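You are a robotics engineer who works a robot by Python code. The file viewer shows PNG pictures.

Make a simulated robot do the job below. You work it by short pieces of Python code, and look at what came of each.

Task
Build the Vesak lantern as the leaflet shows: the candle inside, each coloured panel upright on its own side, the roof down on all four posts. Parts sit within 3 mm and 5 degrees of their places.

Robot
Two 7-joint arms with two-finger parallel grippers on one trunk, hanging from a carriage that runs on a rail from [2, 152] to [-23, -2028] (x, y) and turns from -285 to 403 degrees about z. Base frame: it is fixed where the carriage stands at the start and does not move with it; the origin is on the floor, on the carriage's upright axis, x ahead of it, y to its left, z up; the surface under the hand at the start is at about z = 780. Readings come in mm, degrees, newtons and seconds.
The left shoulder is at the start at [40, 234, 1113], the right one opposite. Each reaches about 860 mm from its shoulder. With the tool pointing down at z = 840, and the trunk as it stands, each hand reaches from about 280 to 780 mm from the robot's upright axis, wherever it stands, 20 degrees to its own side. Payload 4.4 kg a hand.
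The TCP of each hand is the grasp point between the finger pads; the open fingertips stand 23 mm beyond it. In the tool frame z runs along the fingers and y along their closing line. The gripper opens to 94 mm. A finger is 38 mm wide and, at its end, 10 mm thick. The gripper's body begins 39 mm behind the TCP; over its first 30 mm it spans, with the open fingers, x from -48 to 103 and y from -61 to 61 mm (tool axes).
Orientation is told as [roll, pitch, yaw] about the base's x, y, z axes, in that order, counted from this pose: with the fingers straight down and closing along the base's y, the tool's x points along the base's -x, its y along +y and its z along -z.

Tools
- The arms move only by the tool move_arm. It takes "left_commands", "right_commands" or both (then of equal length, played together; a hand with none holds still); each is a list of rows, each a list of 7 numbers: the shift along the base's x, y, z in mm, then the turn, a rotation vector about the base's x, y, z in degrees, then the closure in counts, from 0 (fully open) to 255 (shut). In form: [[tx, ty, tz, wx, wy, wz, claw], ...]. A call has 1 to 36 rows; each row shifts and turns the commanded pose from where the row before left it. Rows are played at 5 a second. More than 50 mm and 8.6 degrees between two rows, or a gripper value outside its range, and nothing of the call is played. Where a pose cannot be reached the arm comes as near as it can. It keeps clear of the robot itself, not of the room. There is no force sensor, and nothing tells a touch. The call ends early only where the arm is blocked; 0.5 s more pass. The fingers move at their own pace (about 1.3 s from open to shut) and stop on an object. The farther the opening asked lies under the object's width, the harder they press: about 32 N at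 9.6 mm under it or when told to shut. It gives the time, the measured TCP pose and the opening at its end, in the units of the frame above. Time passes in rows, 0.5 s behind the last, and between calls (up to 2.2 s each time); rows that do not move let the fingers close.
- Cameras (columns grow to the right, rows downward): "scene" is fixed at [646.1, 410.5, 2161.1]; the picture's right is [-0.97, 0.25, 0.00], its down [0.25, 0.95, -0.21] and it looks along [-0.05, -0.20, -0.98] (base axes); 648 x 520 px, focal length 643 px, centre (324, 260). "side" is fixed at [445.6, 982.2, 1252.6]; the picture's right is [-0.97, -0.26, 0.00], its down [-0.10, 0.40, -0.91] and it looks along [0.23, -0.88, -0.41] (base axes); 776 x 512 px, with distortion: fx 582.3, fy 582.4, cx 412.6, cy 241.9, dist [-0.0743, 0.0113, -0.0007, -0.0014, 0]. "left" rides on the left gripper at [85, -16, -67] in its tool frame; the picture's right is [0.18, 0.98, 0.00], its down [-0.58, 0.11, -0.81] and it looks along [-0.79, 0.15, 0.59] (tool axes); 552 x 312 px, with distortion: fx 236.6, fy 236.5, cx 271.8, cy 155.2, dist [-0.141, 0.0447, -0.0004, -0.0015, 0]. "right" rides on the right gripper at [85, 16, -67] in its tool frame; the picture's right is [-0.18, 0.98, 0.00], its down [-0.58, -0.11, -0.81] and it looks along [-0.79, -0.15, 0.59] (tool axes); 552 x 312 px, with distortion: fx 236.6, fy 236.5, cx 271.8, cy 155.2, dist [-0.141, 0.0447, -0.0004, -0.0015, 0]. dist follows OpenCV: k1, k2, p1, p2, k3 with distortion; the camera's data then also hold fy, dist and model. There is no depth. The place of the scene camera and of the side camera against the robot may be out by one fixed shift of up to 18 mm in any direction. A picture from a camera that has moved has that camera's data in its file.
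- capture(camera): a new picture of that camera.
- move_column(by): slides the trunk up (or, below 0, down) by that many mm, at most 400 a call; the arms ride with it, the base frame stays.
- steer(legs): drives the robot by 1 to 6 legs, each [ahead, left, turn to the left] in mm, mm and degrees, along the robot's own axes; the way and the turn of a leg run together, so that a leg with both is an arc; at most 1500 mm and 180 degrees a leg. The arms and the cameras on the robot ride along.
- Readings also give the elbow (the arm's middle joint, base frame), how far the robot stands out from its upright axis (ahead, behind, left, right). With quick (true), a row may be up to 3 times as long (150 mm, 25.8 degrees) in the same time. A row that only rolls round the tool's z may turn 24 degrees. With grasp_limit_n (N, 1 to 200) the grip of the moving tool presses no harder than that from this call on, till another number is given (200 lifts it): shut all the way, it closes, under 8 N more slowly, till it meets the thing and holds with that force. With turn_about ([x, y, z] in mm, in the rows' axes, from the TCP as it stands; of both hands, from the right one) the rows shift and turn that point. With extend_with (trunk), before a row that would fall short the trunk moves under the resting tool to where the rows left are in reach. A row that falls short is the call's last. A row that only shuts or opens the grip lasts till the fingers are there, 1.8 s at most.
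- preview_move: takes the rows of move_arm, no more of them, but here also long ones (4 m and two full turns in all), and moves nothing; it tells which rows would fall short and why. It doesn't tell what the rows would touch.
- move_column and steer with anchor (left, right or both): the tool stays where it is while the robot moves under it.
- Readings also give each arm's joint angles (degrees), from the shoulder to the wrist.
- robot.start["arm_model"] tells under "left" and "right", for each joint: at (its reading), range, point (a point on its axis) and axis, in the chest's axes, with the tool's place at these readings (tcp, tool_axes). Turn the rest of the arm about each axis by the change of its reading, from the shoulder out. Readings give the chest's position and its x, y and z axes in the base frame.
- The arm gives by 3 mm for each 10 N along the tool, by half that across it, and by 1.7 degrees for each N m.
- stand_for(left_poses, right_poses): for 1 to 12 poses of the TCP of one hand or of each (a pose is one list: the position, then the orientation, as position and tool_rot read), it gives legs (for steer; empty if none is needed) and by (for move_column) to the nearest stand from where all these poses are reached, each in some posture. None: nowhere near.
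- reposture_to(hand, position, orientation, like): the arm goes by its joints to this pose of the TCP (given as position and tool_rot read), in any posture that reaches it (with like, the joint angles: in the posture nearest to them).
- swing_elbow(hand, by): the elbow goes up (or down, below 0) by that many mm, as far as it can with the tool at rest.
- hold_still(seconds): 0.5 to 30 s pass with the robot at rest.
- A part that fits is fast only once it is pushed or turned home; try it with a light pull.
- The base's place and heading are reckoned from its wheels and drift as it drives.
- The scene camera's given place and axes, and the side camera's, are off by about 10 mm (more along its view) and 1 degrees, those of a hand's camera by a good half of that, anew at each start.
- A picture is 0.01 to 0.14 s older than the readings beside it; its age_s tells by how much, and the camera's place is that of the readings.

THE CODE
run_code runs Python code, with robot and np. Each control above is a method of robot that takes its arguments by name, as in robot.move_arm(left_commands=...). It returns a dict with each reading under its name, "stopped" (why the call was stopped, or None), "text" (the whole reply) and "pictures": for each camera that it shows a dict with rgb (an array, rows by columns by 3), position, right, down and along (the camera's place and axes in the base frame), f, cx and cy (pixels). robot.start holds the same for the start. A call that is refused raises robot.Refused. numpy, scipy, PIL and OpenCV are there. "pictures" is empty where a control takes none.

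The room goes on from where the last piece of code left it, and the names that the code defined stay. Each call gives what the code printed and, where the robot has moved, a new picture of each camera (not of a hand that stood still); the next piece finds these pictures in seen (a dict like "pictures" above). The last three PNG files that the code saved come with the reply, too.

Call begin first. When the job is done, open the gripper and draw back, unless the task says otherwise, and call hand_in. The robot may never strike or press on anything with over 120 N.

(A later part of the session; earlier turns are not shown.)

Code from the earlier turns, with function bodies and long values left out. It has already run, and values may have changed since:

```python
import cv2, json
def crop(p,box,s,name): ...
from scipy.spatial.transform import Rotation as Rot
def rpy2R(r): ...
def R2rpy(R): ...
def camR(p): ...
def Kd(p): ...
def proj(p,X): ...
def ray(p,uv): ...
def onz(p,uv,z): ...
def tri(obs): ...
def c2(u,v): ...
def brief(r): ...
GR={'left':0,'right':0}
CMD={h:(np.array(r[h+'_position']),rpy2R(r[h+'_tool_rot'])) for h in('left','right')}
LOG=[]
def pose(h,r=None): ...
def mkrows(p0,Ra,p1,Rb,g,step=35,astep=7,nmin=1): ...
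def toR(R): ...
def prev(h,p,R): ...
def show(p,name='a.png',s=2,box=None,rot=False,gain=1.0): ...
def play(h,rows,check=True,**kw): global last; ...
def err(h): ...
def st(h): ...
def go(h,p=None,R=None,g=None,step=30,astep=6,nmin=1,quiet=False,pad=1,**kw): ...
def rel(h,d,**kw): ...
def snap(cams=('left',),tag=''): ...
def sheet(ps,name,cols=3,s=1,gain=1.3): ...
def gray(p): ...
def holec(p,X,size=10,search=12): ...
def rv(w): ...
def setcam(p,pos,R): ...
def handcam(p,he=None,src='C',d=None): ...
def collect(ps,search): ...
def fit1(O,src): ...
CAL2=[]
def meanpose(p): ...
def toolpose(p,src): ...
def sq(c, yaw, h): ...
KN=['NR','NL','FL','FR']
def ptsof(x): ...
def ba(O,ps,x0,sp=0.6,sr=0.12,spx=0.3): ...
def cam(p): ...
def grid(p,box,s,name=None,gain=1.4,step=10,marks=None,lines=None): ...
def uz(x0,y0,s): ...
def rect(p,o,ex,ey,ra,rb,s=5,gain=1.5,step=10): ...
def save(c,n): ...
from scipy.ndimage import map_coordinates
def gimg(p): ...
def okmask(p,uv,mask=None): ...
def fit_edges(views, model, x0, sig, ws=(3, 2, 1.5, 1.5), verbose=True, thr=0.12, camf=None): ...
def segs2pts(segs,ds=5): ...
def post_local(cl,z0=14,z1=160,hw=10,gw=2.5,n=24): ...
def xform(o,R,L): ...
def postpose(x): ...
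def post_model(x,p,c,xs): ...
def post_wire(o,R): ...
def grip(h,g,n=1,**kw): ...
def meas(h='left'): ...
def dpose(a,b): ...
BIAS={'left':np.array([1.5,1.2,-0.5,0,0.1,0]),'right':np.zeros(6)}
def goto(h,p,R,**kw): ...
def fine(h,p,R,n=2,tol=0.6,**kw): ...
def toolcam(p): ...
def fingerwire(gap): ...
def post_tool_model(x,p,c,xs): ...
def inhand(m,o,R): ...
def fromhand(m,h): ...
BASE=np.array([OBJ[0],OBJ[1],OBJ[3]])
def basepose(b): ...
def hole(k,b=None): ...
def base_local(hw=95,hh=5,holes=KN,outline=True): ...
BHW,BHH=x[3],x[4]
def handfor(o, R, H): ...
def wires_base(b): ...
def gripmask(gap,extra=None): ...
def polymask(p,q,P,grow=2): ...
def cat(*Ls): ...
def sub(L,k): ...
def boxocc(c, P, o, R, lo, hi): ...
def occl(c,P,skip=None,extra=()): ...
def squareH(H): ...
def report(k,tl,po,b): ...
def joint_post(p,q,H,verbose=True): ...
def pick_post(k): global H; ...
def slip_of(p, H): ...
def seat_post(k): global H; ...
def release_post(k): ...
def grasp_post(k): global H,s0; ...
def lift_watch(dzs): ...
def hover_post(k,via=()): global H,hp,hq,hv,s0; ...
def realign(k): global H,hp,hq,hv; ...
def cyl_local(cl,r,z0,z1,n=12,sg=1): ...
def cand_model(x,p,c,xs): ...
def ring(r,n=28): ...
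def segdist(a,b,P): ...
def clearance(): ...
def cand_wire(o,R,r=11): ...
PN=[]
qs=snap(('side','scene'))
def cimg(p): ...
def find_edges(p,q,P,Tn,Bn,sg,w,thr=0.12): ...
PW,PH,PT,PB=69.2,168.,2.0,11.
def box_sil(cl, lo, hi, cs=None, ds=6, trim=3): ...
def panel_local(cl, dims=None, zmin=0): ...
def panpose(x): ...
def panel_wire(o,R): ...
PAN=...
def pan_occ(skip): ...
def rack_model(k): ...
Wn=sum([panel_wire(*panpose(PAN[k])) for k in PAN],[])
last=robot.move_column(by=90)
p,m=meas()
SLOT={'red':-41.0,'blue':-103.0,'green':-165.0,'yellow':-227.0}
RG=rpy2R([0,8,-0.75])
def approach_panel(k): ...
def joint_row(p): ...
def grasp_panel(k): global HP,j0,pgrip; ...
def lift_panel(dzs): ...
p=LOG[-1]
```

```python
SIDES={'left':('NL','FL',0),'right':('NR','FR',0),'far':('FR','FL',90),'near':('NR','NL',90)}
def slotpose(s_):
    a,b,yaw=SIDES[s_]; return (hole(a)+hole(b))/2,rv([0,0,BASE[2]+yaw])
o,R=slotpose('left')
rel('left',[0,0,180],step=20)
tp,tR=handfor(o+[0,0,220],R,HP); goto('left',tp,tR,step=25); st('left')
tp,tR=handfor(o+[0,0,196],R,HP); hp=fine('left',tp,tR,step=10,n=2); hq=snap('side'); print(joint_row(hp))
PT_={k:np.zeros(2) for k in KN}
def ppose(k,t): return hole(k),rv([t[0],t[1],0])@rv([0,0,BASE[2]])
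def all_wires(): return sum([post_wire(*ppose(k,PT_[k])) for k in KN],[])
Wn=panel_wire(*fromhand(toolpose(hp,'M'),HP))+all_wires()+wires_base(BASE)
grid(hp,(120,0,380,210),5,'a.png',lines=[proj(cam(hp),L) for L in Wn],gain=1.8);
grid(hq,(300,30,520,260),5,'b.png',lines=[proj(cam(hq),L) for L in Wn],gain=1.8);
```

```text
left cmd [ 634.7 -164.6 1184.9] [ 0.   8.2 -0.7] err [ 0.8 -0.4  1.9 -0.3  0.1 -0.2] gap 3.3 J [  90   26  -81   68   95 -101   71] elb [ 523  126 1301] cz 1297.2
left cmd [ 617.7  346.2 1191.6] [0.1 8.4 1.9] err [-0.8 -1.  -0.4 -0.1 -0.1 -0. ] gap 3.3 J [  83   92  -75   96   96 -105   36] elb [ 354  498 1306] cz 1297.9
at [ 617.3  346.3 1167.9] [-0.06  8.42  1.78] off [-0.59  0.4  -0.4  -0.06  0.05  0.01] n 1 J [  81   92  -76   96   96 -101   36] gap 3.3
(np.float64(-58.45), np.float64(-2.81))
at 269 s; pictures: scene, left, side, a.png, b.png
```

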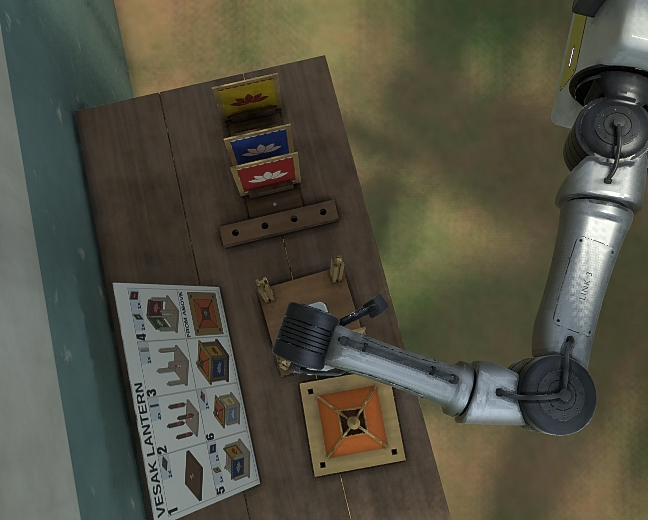

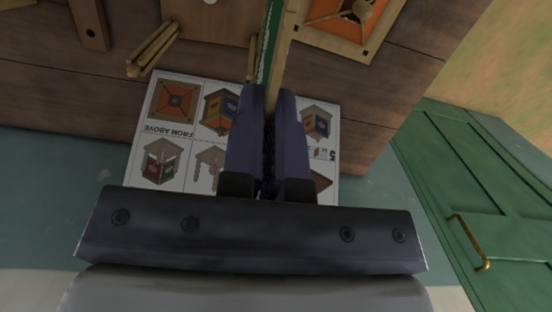

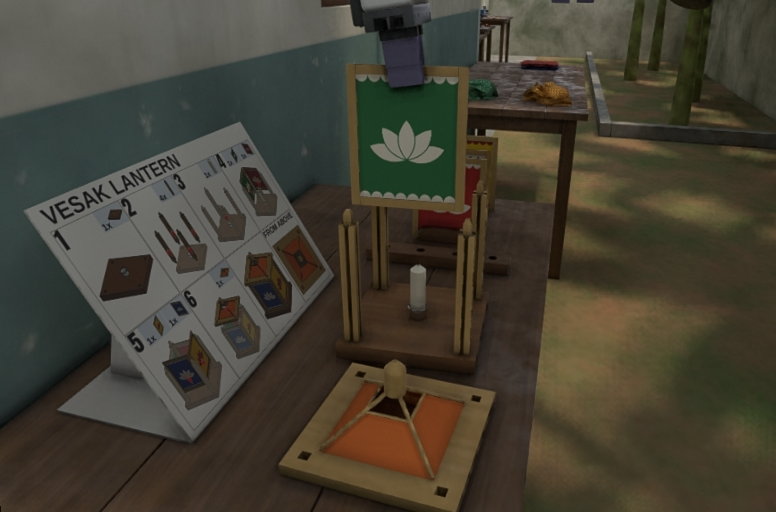

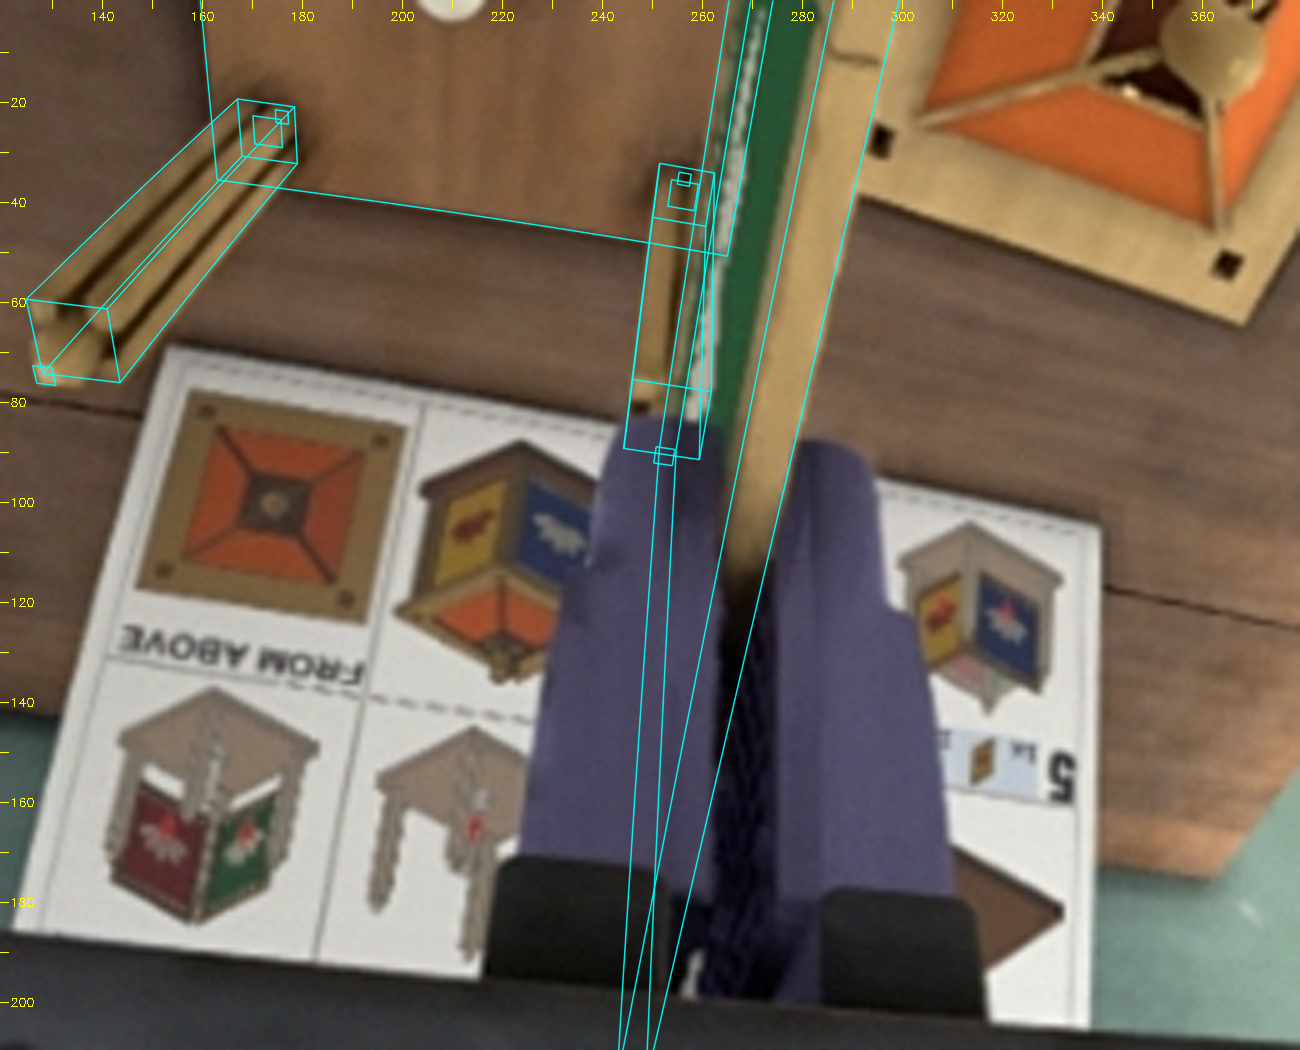

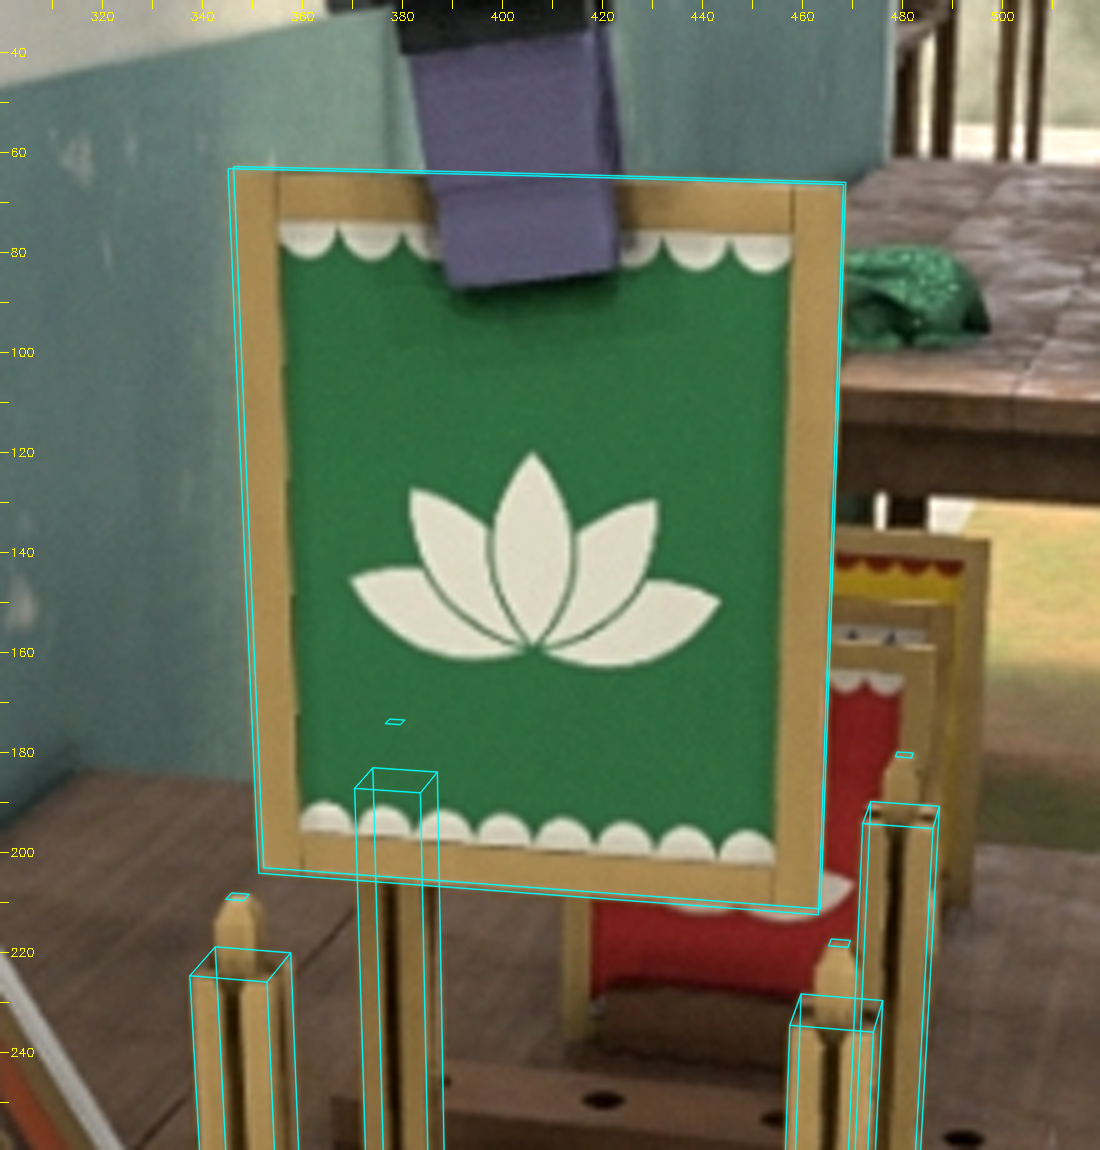

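```python
INPLACE={}
def joint_panel(p,q,HPx,side,verbose=True,extra_views=()):
    m0=toolpose(p,'M'); p['mask']=gripmask(4.5)
    def tool(x): return m0[0]+x[:3],rv(x[3:6])@m0[1]
    def pan(x):
        o,R=HPx; piv=o+R@[0,0,PH-10]; Rn=R@rv(x[9:12]); o2=piv+R@x[6:9]-Rn@[0,0,PH-10]
        return fromhand(tool(x),(o2,Rn)),(o2,Rn)
    def camf(v,x): return handcam(v,None,'M',x[:6]) if v is p else cam(v)
    def model(x,v,c,xs):
        o,R=pan(xs)[0]; tp,tR=tool(xs)
        pbox=(o,R,[-PW-2,-PT-1.5,-2],[PW+2,PT+1.5,PH+2]); hbox=(tp,tR,[-23,-22,-45],[23,22,27]); hb2=(tp,tR,[-50,-62,-220],[105,62,-36])
        others=[(*w,[-PW,-PT-1,0],[PW,PT+1,PH+1]) for w in INPLACE.values()]
        hand=[hbox,hb2] if v is not p else []
        L=panel_local(R.T@(c-o)); Pw=xform(o,R,L)[0]; vis=occl(c,Pw,extra=others+hand)
        for k in SIDES[side][:2]: vis&=~((np.linalg.norm((Pw-hole(k))[:,:2],axis=1)<19)&(Pw[:,2]<992))
        out=[xform(*pan(x)[0],sub(L,vis))]
        Bl=xform(*basepose(BASE),base_local(BHW,BHH,holes=[])); out.append(sub(Bl,occl(c,Bl[0],extra=[pbox]+others+hand)))
        for i,k in enumerate(KN):
            o2,R2=ppose(k,xs[12+2*i:14+2*i]); L=post_local(R2.T@(c-o2)); Pw=xform(o2,R2,L)[0]
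            vis=occl(c,Pw,skip=k,extra=[pbox]+others+hand)
            if v['cam']=='side': vis&=L[3]>0
            out.append(xform(*ppose(k,x[12+2*i:14+2*i]),sub(L,vis)))
        return cat(*out)
    x=fit_edges([p,q]+list(extra_views),model,np.r_[np.zeros(12),np.ravel([PT_[k] for k in KN])],[.5,.5,.5,.15,.15,.15,.7,.2,.5,.3,.4,.2]+[.25]*8,ws=(2.5,1.5,1.2,1.2),camf=camf,verbose=verbose)
    (o,R),Hn=pan(x); so,sR=slotpose(side); tl={k:x[12+2*i:14+2*i] for i,k in enumerate(KN)}
    tops=[ppose(k,tl[k])[0]+ppose(k,tl[k])[1]@[0,0,170] for k in SIDES[side][:2]]; tl_=[sR.T@(t-so) for t in tops]
    if (R[:,0]@sR[:,0])<0: R=R@rv([0,0,180])
    e=sR.T@(o-so); w=Rot.from_matrix(sR.T@R).as_rotvec(degrees=True)
    print('bottom centre in slot frame',e,'rot',w,'post tops',np.round(tl_,1)[:,:2].tolist())
    return dict(e=e,w=w,H=Hn,tilt=tl,tops=np.array(tl_),pose=pan(x)[0],tool=tool(x))
J=joint_panel(hp,hq,HP,'left')
```

```text
fit [ 0.05 -0.04 -0.03 -0.05 -0.02 -0.03 -0.07  0.15 -0.09 -0.19 -0.08 -0.17 -0.01  0.08  0.03 -0.1   0.07 -0.25 -0.13 -0.  ] +- [0.38 0.41 0.35 0.07 0.07 0.12 0.39 0.18 0.35 0.12 0.11 0.22 0.25 0.1  0.25 0.11 0.12 0.09 0.18 0.14] [(167, 222, 0.15, 0.13), (168, 349, 0.21, 0.15)]
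bottom centre in slot frame [ -0.48  -0.33 195.48] rot [-0.3  -0.04 -0.19] post tops [[-75.3, -0.1], [74.2, -0.2]]
at 269 s; pictures: none, as the robot has not moved
```

```python
def correct_panel(side,J,gain=0.9):
    so,sR=slotpose(side); w=-(sR@J['w'])*gain*[1,1,1]; piv=J['pose'][0]; d=-(sR@(J['e']*[1,1,0]))*gain
    tp=J['tool'][0]; dtp=rv(w)@(tp-piv)+piv+d-tp
    go('left',CMD['left'][0]+dtp,rv(w)@CMD['left'][1],quiet=True)
def lower_panel(side,dzs,b0):
    so,sR=slotpose(side)
    for dz in dzs:
        rel('left',[0,0,-dz],step=4,quiet=True); p,m=meas(); e=dpose(m,CMD['left'])-b0; j=joint_row(p); o,R=fromhand(m,HP)
        print('bottom',sR.T@(o-so),'lag',e,float(j[0]))
        if e[2]>3.2 or abs(j[0]-j0[0])>1: print('HALT'); return False
    return True
HP=J['H']; j0=joint_row(hp); correct_panel('left',J)
p,m=meas(); b0=(dpose(m,CMD['left'])+BIAS['left'])/2
ok=lower_panel('left',[5,5,5,5,5,5,5,8,8],b0)
p=LOG[-1]; q=snap('side'); J=joint_panel(p,q,HP,'left')
grid(q,(320,90,500,290),5,'b.png',gain=1.8);
```

```text
bottom [  1.43  -0.05 190.42] lag [ 1.2   0.63 -0.24 -0.18 -0.06 -0.13] -58.35
bottom [ -0.    -0.7  184.95] lag [-0.03 -0.19 -0.71 -0.13  0.   -0.15] -58.3
bottom [  1.83  -1.64 181.23] lag [ 1.79 -1.13  0.57 -0.11 -0.01 -0.13] -58.3
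bottom [  1.2   -1.88 176.31] lag [ 1.07 -1.33  0.65 -0.13 -0.04 -0.1 ] -58.3
bottom [  0.92  -1.61 172.  ] lag [ 0.81 -1.03  1.33 -0.15 -0.03 -0.12] -58.3
bottom [  0.98  -1.18 165.64] lag [ 1.   -0.62 -0.02 -0.14  0.01 -0.13] -58.3
bottom [ -0.17  -1.18 161.91] lag [-0.05 -0.91  1.25 -0.06  0.05 -0.12] -58.35
bottom [  0.9   -2.53 153.4 ] lag [ 0.82 -1.99  0.74 -0.14 -0.03 -0.15] -58.35
bottom [  0.37  -1.26 145.17] lag [ 0.19 -0.64  0.51 -0.17 -0.05 -0.11] -58.35
fit [ 0.18  0.1  -0.15 -0.03 -0.    0.01  0.24  0.04 -0.29 -0.08  0.08  0.02 -0.01  0.08  0.03 -0.1   0.29 -0.16 -0.26 -0.12] +- [0.44 0.43 0.42 0.08 0.08 0.11 0.43 0.13 0.42 0.08 0.13 0.14 0.25 0.1  0.25 0.11 0.28 0.13 0.27 0.28] [(178, 200, 0.2, 0.2), (179, 305, 0.21, 0.17)]
bottom centre in slot frame [  0.56  -1.41 144.74] rot [-0.37  0.02 -0.16] post tops [[-75.3, -0.1], [74.5, -0.8]]
at 276 s; pictures: scene, left, side, b.png
```

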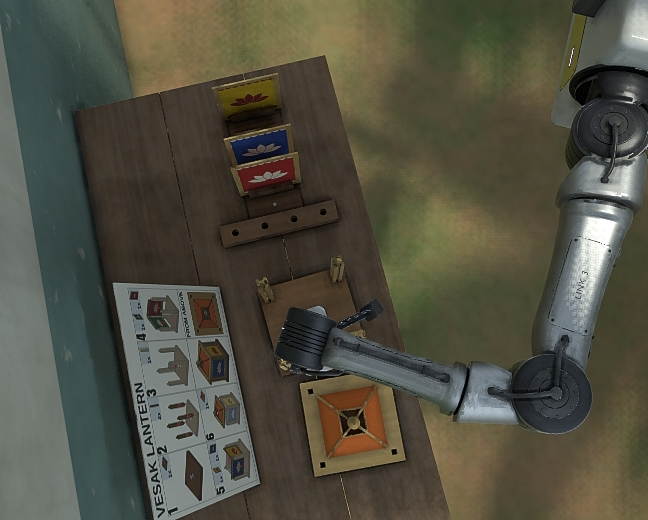

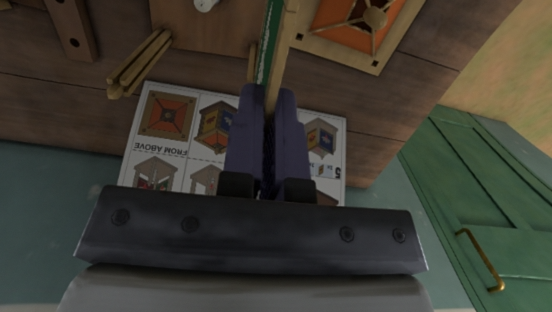

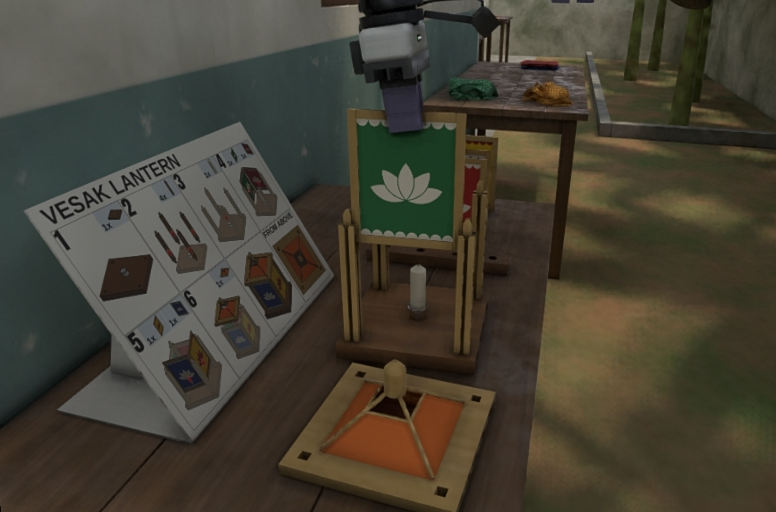

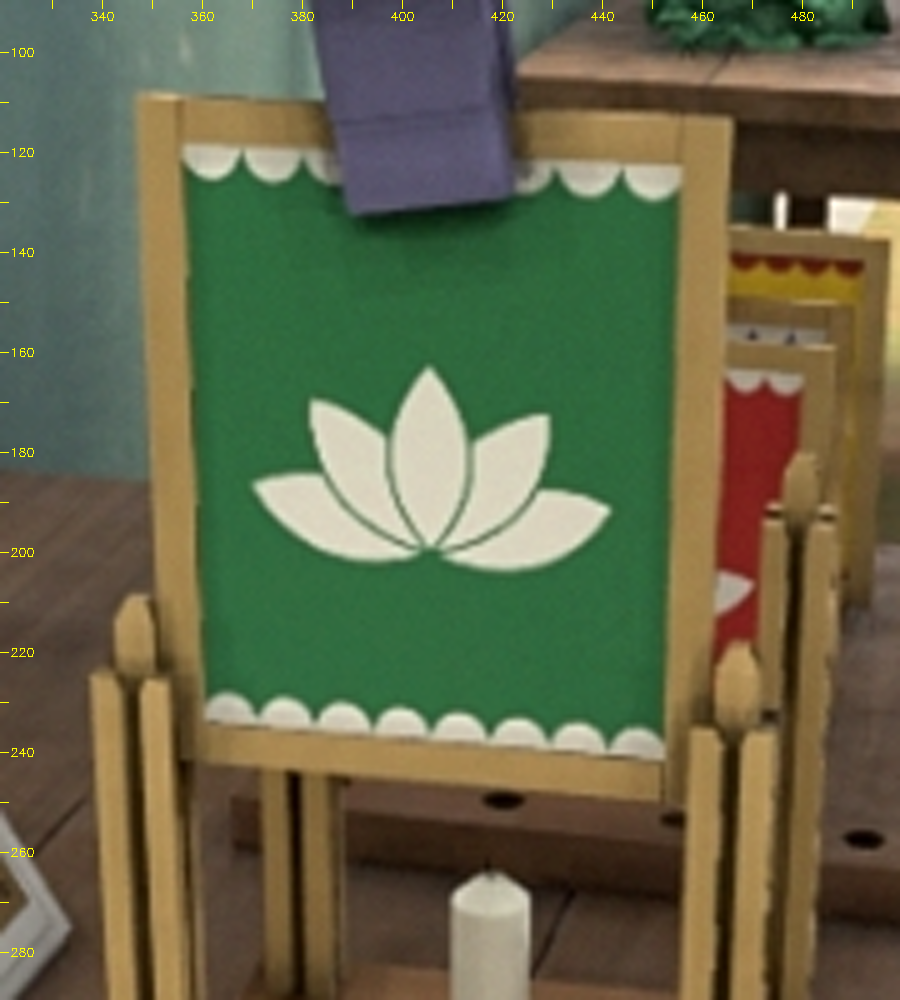

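```python
correct_panel('left',J,gain=0.7)
def slide_panel(side,b0,zend=3):
    so,sR=slotpose(side); hist=[]
    while True:
        p,m=meas(); o,R=fromhand(m,HP); zc=(CMD['left'][0]+b0[:3]+ (o-m[0]))[2]-so[2]
        if R[:,0]@sR[:,0]<0: R=R@rv([0,0,180])
        e=dpose(m,CMD['left'])-b0; j=joint_row(p); mid=sR.T@(o+R@[0,0,PH/2]-so); w=Rot.from_matrix(sR.T@R).as_rotvec(degrees=True)
        print('z %.1f'%(o[2]-so[2]),'mid',mid[:2],'rot',w,'lag %.1f'%e[2],float(j[0]))
        if e[2]>3.5 or abs(j[0]-j0[0])>1: print('HALT'); return False
        if zc<=zend+0.05: return True
        dz=min(12,zc-zend); d=-0.35*sR@np.r_[np.clip(mid[:2],-1.5,1.5),0]; dw=-0.3*sR@np.clip(w,-.4,.4)
        d=d+np.cross(np.radians(dw),[0,0,PH/2])
        go('left',CMD['left'][0]+d+[0,0,-dz],rv(dw)@CMD['left'][1],step=4,quiet=True)
ok=slide_panel('left',b0,zend=4)
if ok: lower_panel('left',[3,2,1.5],b0)
q=snap('side'); grid(q,(320,180,500,380),5,'b.png',gain=1.8);
```

```text
z 145.0 mid [ 0.34 -0.34] rot [ 0.27 -0.08 -0.15] lag 0.4 -58.35
z 132.5 mid [2.19 0.46] rot [ 0.24 -0.16 -0.15] lag -0.2 -58.35
z 121.0 mid [0.56 0.95] rot [ 0.25 -0.11 -0.14] lag 0.4 -58.35
z 109.1 mid [0.03 0.27] rot [ 0.25 -0.12 -0.18] lag 0.4 -58.35
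z 96.6 mid [-0.04  0.35] rot [-0.05  0.01  0.09] lag -0.1 -58.35
z 84.6 mid [0.38 0.59] rot [0.   0.03 0.11] lag -0.0 -58.35
z 73.2 mid [ 0.16 -1.26] rot [-0.03 -0.03  0.09] lag 0.6 -58.35
z 60.5 mid [ 0.48 -0.11] rot [-0.01  0.03  0.05] lag -0.2 -58.35
z 48.1 mid [0.55 0.37] rot [-0.02 -0.02  0.06] lag -0.5 -58.35
z 37.3 mid [-0.49  0.03] rot [-0.08 -0.04  0.16] lag 0.6 -58.35
z 23.8 mid [ 0.68 -0.37] rot [0.   0.   0.14] lag -0.8 -58.4
z 13.5 mid [0.28 0.57] rot [-0.03 -0.04  0.11] lag 0.8 -58.35
z 4.5 mid [ 0.4  -0.91] rot [-0.07  0.05  0.1 ] lag 0.5 -58.35
bottom [ 0.07 -0.87  0.37] lag [ 1.97 -0.8  -0.63  0.   -0.09  0.12] -58.35
bottom [ 0.13 -0.71 -0.37] lag [ 1.81 -0.77  0.63  0.05 -0.16  0.13] -58.35
bottom [ 0.23 -0.6  -0.53] lag [ 1.91 -0.6   1.97  0.03 -0.16  0.13] -58.35
at 291 s; pictures: scene, left, side, b.png
```

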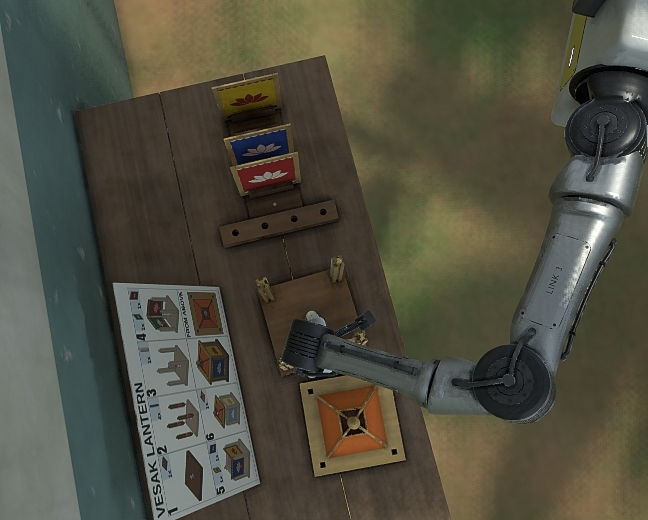

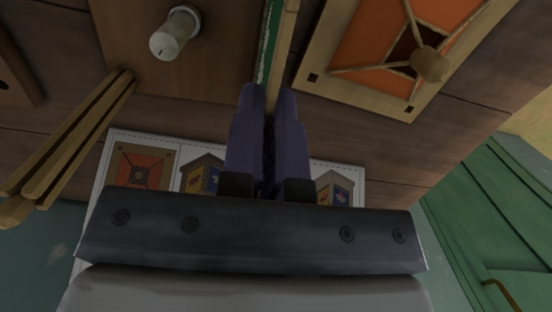

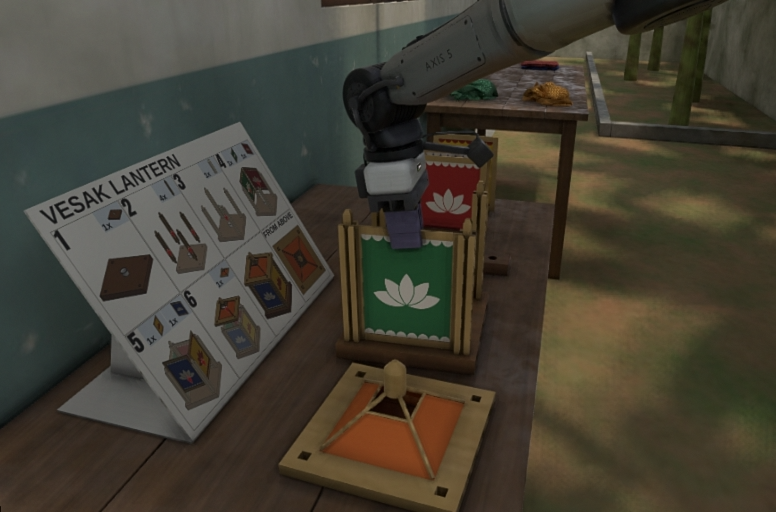

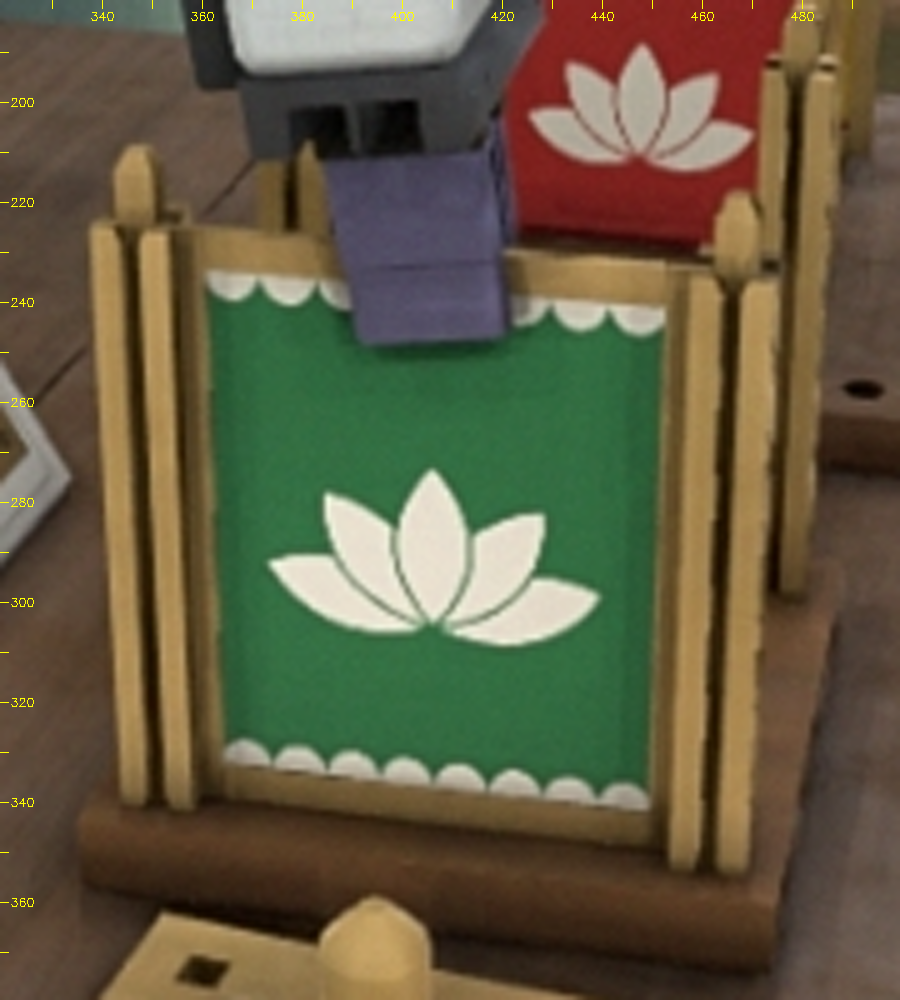

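```python
def release_panel(k,side):
    rel('left',[0,0,1.5],quiet=True)
    grip('left',232); grip('left',170)
    go('left',[*CMD['left'][0][:2],1050],step=15,quiet=True)
    INPLACE[k]=slotpose(side); PAN.pop(k,None)
release_panel('green','left')
goto('left',[630,60,1060],RG)
p=approach_panel('red'); st('left')
```

```text
gap 8.3
gap 31.5
at [637.  -41.3 957.4] [ 0.05  7.97 -1.29] off [ 1.06 -0.25 -0.55  0.05 -0.03 -0.55] n 2 J [ 70  42 -86  78  84 -81  65] gap 31.5
left cmd [634.5 -40.6 958. ] [ 0.1  7.9 -0.8] err [ 2.3  0.1 -0.8 -0.1 -0.  -0.4] gap 31.5 J [ 70  42 -86  78  84 -81  65] elb [ 510  237 1195] cz 1298.2
at 302 s; pictures: scene, left, side, a.png
```

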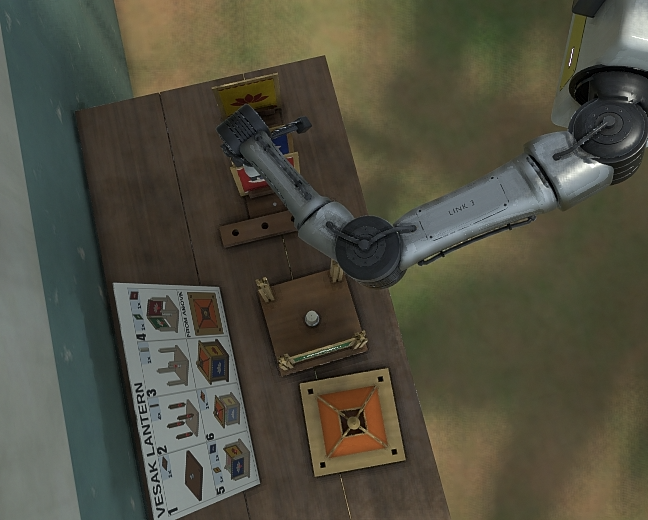

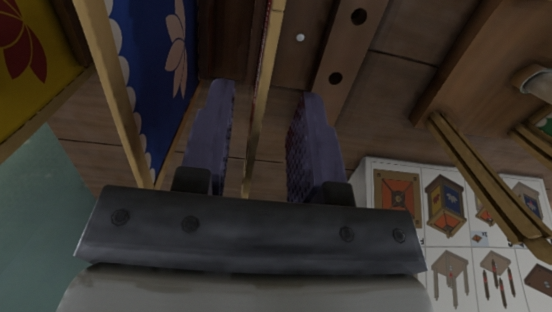

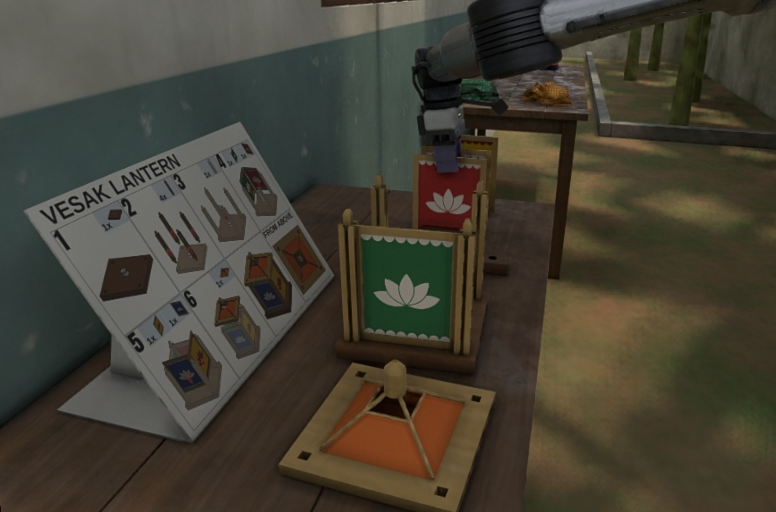

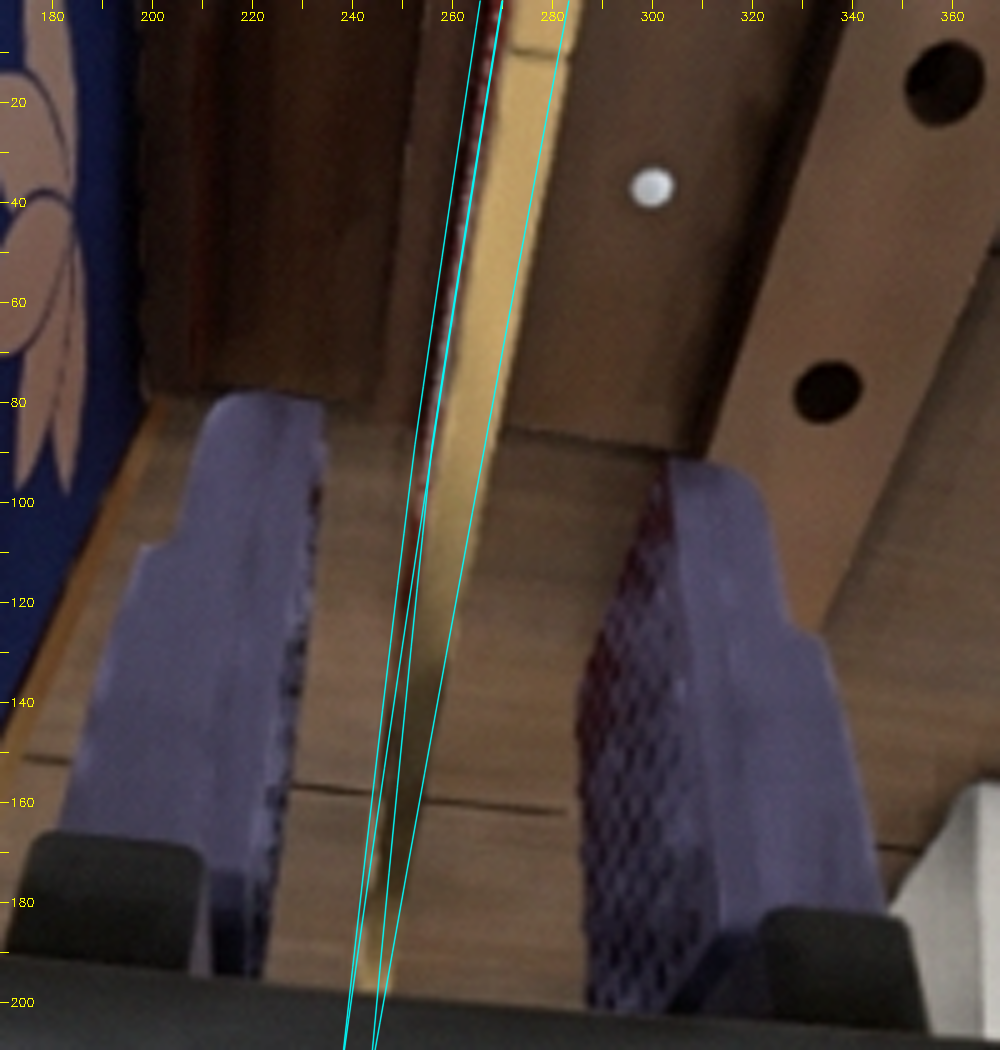

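```python
grasp_panel('red'); ok=lift_panel([3,5,8,10,12,10]); assert ok
def faceon():
    global HP,j0
    go('left',[*CMD['left'][0][:2],1190],step=20,quiet=True)
    tp,tR=handfor(np.array([620,250,1022.]),rv([0,0,BASE[2]]),HP); goto('left',tp,tR,step=25)
    p,m=meas(); q=snap('side'); print(HP[0],joint_row(p))
    J=joint_panel(p,q,HP,'right'); HP=J['H']; j0=joint_row(p); print(HP[0],j0)
def hover_panel(side,flip=False):
    global hp,hq,J,HP,j0
    o,R=slotpose(side)
    if flip: R=R@rv([0,0,180])
    tp,tR=handfor(o+[0,0,220],R,HP); goto('left',tp,tR,step=25,astep=5); st('left')
    tp,tR=handfor(o+[0,0,196],R,HP); hp=fine('left',tp,tR,step=10,n=2); hq=snap('side'); print(joint_row(hp))
    J=joint_panel(hp,hq,HP,side)
    Wn=panel_wire(*J['pose'])+all_wires()+wires_base(BASE)
    qq=handcam(hp,None,'M',dpose(J['tool'],toolpose(hp,'M')))
    grid(hp,(120,0,400,180),4,'a.png',lines=[proj(qq,L) for L in Wn],gain=1.8);
    grid(hq,(320,30,520,260),5,'b.png',lines=[proj(cam(hq),L) for L in Wn],gain=1.8);
faceon(); hover_panel('far',flip=True)
```

```text
gap 18.1
gap 12.3
gap 6.6
gap 3.3
[637.43 -40.61 957.39] [ 0.09  8.06 -0.65]
[-22.26   0.   167.93]
(np.float64(-58.15), np.float64(-1.93))
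z 960.4 [-0.8   0.17  0.04 -0.04 -0.03 -0.08] (np.float64(-58.1), np.float64(-2.05))
z 965.5 [-0.67 -1.2   0.13  0.   -0.05 -0.09] (np.float64(-58.15), np.float64(-2.13))
z 973.2 [-1.48 -0.61 -0.23  0.06 -0.01 -0.08] (np.float64(-58.15), np.float64(-2.15))
z 983.9 [-2.07 -2.33  0.46 -0.06 -0.01 -0.09] (np.float64(-58.15), np.float64(-2.15))
z 996.6 [-2.09 -1.44  1.24  0.07 -0.01  0.02] (np.float64(-58.1), np.float64(-2.1))
z 1004.8 [-1.12 -1.18 -0.59 -0.03 -0.01 -0.13] (np.float64(-58.1), np.float64(-1.89))
[-22.26   0.   167.93] (np.float64(-58.0), np.float64(-2.16))
fit [ 0.02 -0.23 -0.14  0.01  0.08  0.04  0.27  0.16 -1.36 -0.21 -0.13 -0.14 -0.    0.06  0.03 -0.1   0.08 -0.04 -0.34 -0.05] +- [0.42 0.51 0.52 0.08 0.07 0.14 0.43 0.2  0.53 0.1  0.12 0.21 0.25 0.1  0.25 0.11 0.13 0.08 0.16 0.11] [(207, 189, 0.2, 0.08), (208, 298, 0.21, 0.16)]
bottom centre in slot frame [ -0.09  51.4  219.47] rot [-0.57 -0.42 -0.08] post tops [[-74.8, 0.0], [74.9, 1.0]]
[-23.07  -0.43 169.19] (np.float64(-57.9), np.float64(-2.13))
left cmd [ 692.2  272.6 1193.1] [  0.3   8.3 -87.7] err [ 2.6 -2.6  0.1 -0.2  0.4 -0.2] gap 3.3 J [  82   76  -72   88   82 -106  -48] elb [ 432  433 1297] cz 1303.5
at [ 694.4  270.9 1167.8] [  0.5    8.   -88.32] off [ 0.11 -1.04 -0.98 -0.18 -0.29 -0.31] n 2 J [  80   77  -73   88   81 -102  -48] gap 3.3
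(np.float64(-58.0), np.float64(-2.6))
fit [-0.31  0.13  0.52  0.13 -0.03  0.09  0.7   0.07  0.09  0.12 -0.37  0.06 -0.02  0.07  0.03 -0.1   0.03 -0.06 -0.05 -0.01] +- [0.5  0.52 0.55 0.09 0.08 0.13 1.54 0.13 0.46 0.08 0.29 0.13 0.15 0.08 0.25 0.11 0.24 0.12 0.24 0.09] [(211, 236, 0.16, 0.14), (212, 267, 0.24, 0.19)]
bottom centre in slot frame [ -2.8   -1.11 195.63] rot [-0.44  0.43 -0.16] post tops [[-74.9, 0.0], [74.9, 0.2]]
at 322 s; pictures: scene, left, side, a.png, b.png
```

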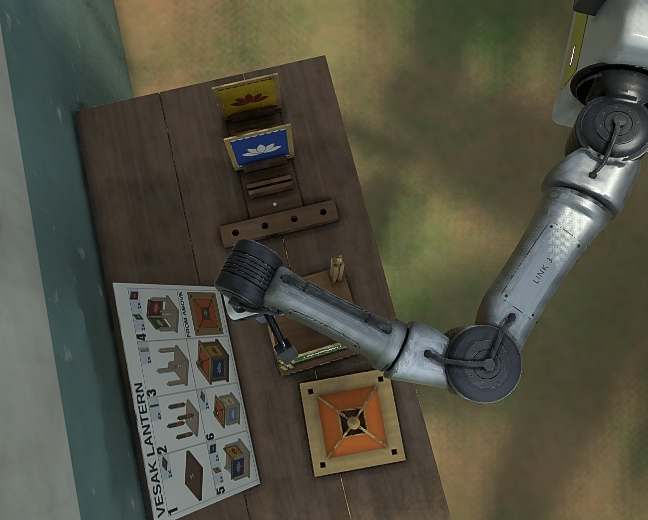

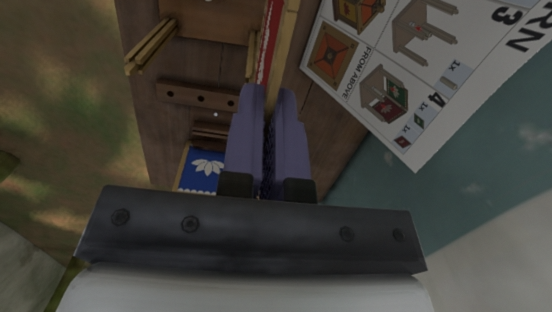

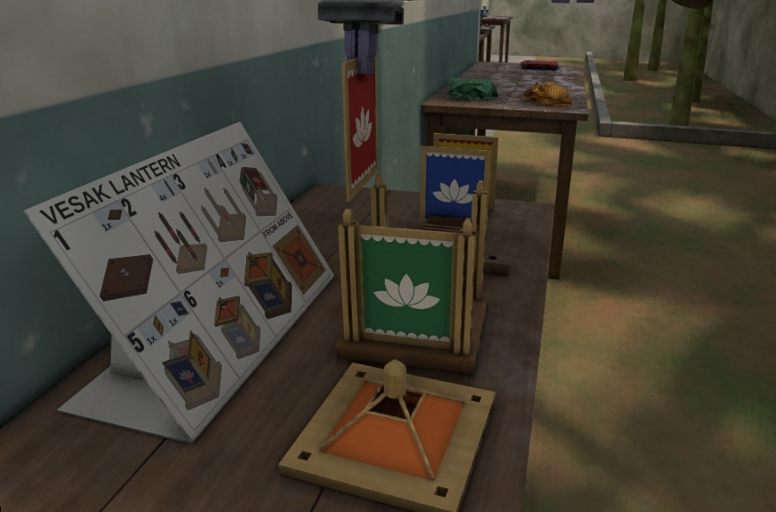

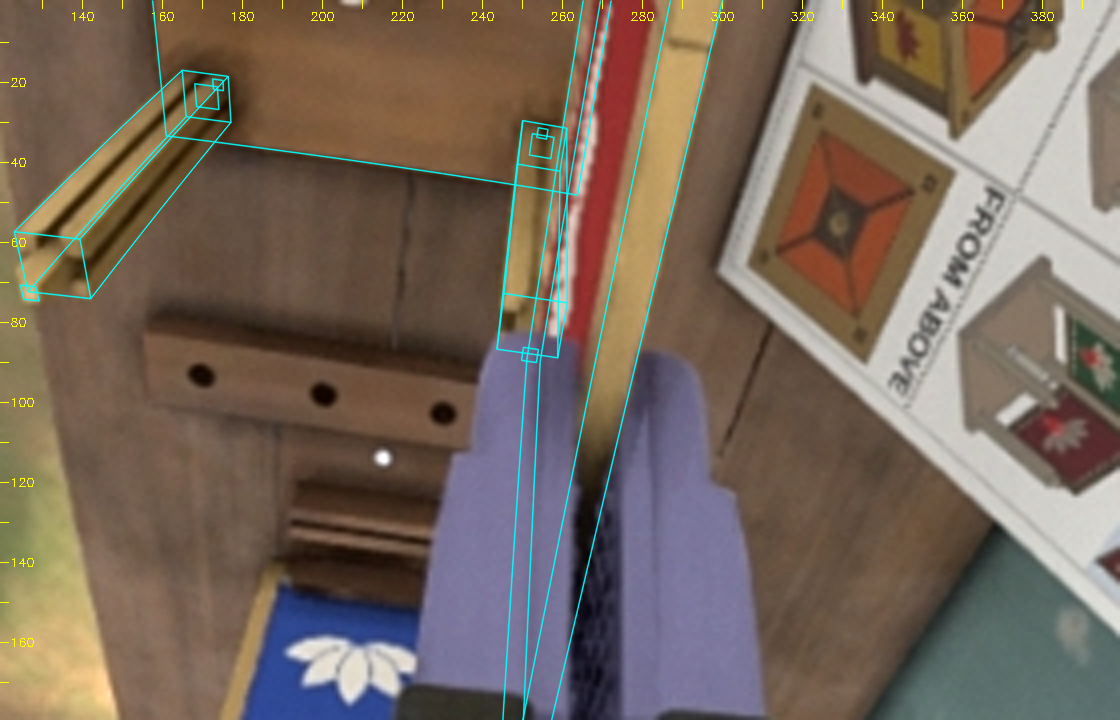

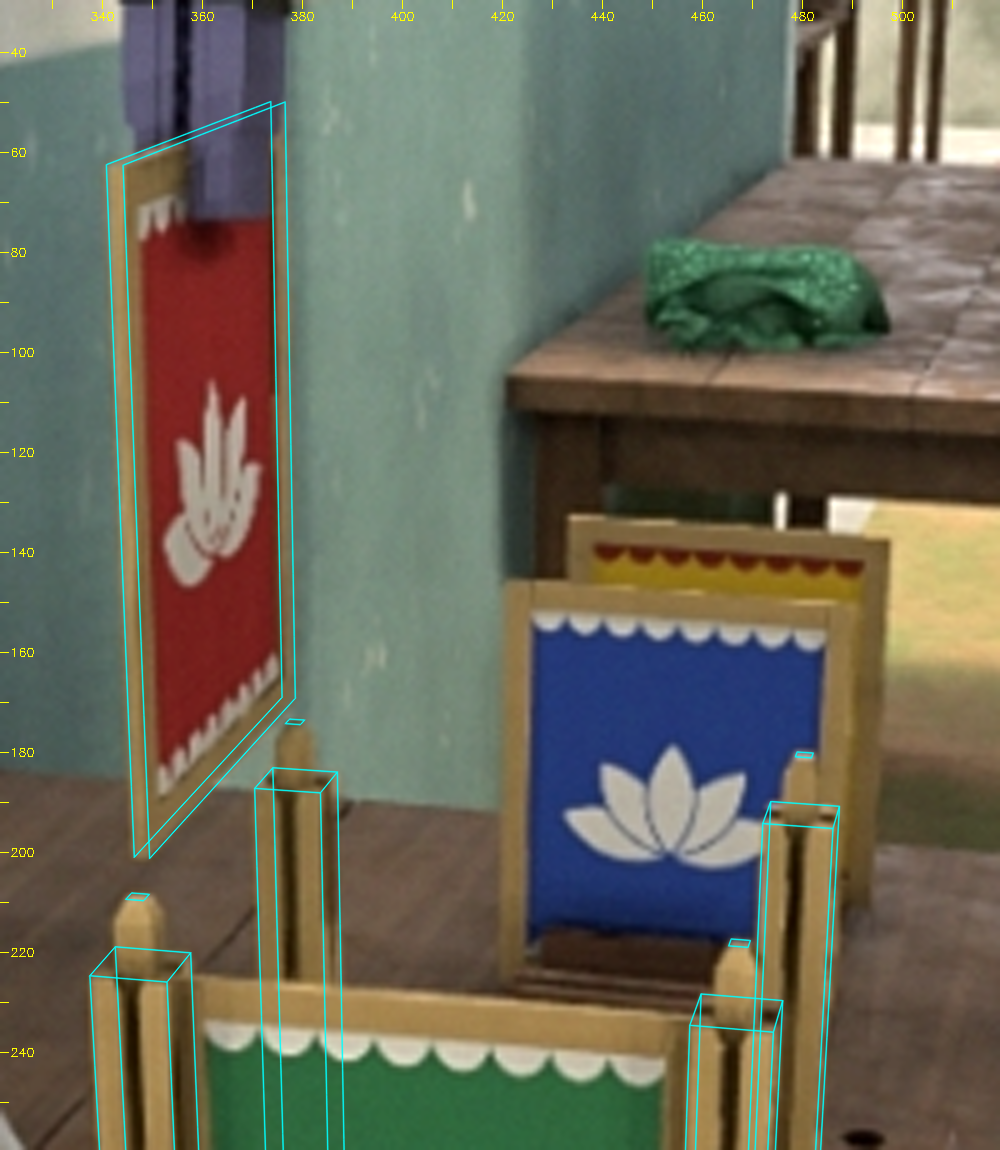

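```python
PSIG=[.7,.2,.5,.3,.4,.2]
def joint_panel(p,q,HPx,side,verbose=True,tight=False):
    m0=toolpose(p,'M'); p['mask']=gripmask(4.5)
    def tool(x): return m0[0]+x[:3],rv(x[3:6])@m0[1]
    def pan(x):
        o,R=HPx; piv=o+R@[0,0,PH-10]; Rn=R@rv(x[9:12]); o2=piv+R@x[6:9]-Rn@[0,0,PH-10]
        return fromhand(tool(x),(o2,Rn)),(o2,Rn)
    def camf(v,x): return handcam(v,None,'M',x[:6]) if v is p else cam(v)
    def model(x,v,c,xs):
        o,R=pan(xs)[0]; tp,tR=tool(xs)
        pbox=(o,R,[-PW-2,-PT-1.5,-2],[PW+2,PT+1.5,PH+2]); hbox=(tp,tR,[-23,-22,-45],[23,22,27]); hb2=(tp,tR,[-50,-62,-220],[105,62,-36])
        others=[(*w,[-PW,-PT-1,0],[PW,PT+1,PH+1]) for w in INPLACE.values()]
        hand=[hbox,hb2] if v is not p else []
        L=panel_local(R.T@(c-o)); Pw=xform(o,R,L)[0]; vis=occl(c,Pw,extra=others+hand)
        for k in SIDES[side][:2]: vis&=~((np.linalg.norm((Pw-hole(k))[:,:2],axis=1)<19)&(Pw[:,2]<992))
        out=[xform(*pan(x)[0],sub(L,vis))]
        Bl=xform(*basepose(BASE),base_local(BHW,BHH,holes=[])); out.append(sub(Bl,occl(c,Bl[0],extra=[pbox]+others+hand)))
        for i,k in enumerate(KN):
            o2,R2=ppose(k,xs[12+2*i:14+2*i]); L=post_local(R2.T@(c-o2)); Pw=xform(o2,R2,L)[0]
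            vis=occl(c,Pw,skip=k,extra=[pbox]+others+hand)
            if v['cam']=='side': vis&=L[3]>0
            out.append(xform(*ppose(k,x[12+2*i:14+2*i]),sub(L,vis)))
        return cat(*out)
    ps=[.03,.15,.03,.2,.01,.15] if tight else PSIG
    x=fit_edges([p,q],model,np.r_[np.zeros(12),np.ravel([PT_[k] for k in KN])],[.35,.35,.35,.1,.1,.1]+ps+[.2]*8,ws=(2.5,1.5,1.2,1.2),camf=camf,verbose=verbose)
    (o,R),Hn=pan(x); so,sR=slotpose(side); tl={k:x[12+2*i:14+2*i] for i,k in enumerate(KN)}
    tops=[ppose(k,tl[k])[0]+ppose(k,tl[k])[1]@[0,0,170] for k in SIDES[side][:2]]; tl_=[sR.T@(t-so) for t in tops]
    if (R[:,0]@sR[:,0])<0: R=R@rv([0,0,180])
    e=sR.T@(o-so); w=Rot.from_matrix(sR.T@R).as_rotvec(degrees=True)
    print('bottom centre in slot frame',e,'rot',w,'post tops',np.round(tl_,1)[:,:2].tolist())
    return dict(e=e,w=w,H=Hn,tilt=tl,tops=np.array(tl_),pose=pan(x)[0],tool=tool(x))
def recheck(side,n=2,tight=True):
    global J,hp,hq,HP
    for i in range(n):
        if np.abs(J['e'][:2]).max()<0.6 and np.abs(J['w']).max()<0.3: break
        correct_panel(side,J,gain=0.8); hp=snap(); hq=snap('side'); J=joint_panel(hp,hq,HP,side,verbose=False,tight=tight)
J=joint_panel(hp,hq,HP,'far',tight=True); HP=J['H']
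recheck('far')
```

```text
fit [-0.62  0.03  0.54  0.14 -0.08  0.09  0.    0.03  0.    0.11 -0.    0.08 -0.03  0.06  0.02 -0.09  0.03 -0.06 -0.06 -0.05] +- [0.22 0.34 0.21 0.06 0.06 0.12 0.03 0.1  0.03 0.07 0.01 0.12 0.13 0.08 0.2  0.1  0.2  0.11 0.21 0.08] [(211, 234, 0.16, 0.14), (212, 265, 0.24, 0.19)]
bottom centre in slot frame [ -1.15  -0.87 195.56] rot [-0.47  0.05 -0.14] post tops [[-74.8, 0.1], [74.9, 0.2]]
bottom centre in slot frame [  0.28   0.23 196.48] rot [-0.01  0.   -0.17] post tops [[-71.8, 0.9], [74.9, 0.2]]
at 322 s; pictures: scene, side
```

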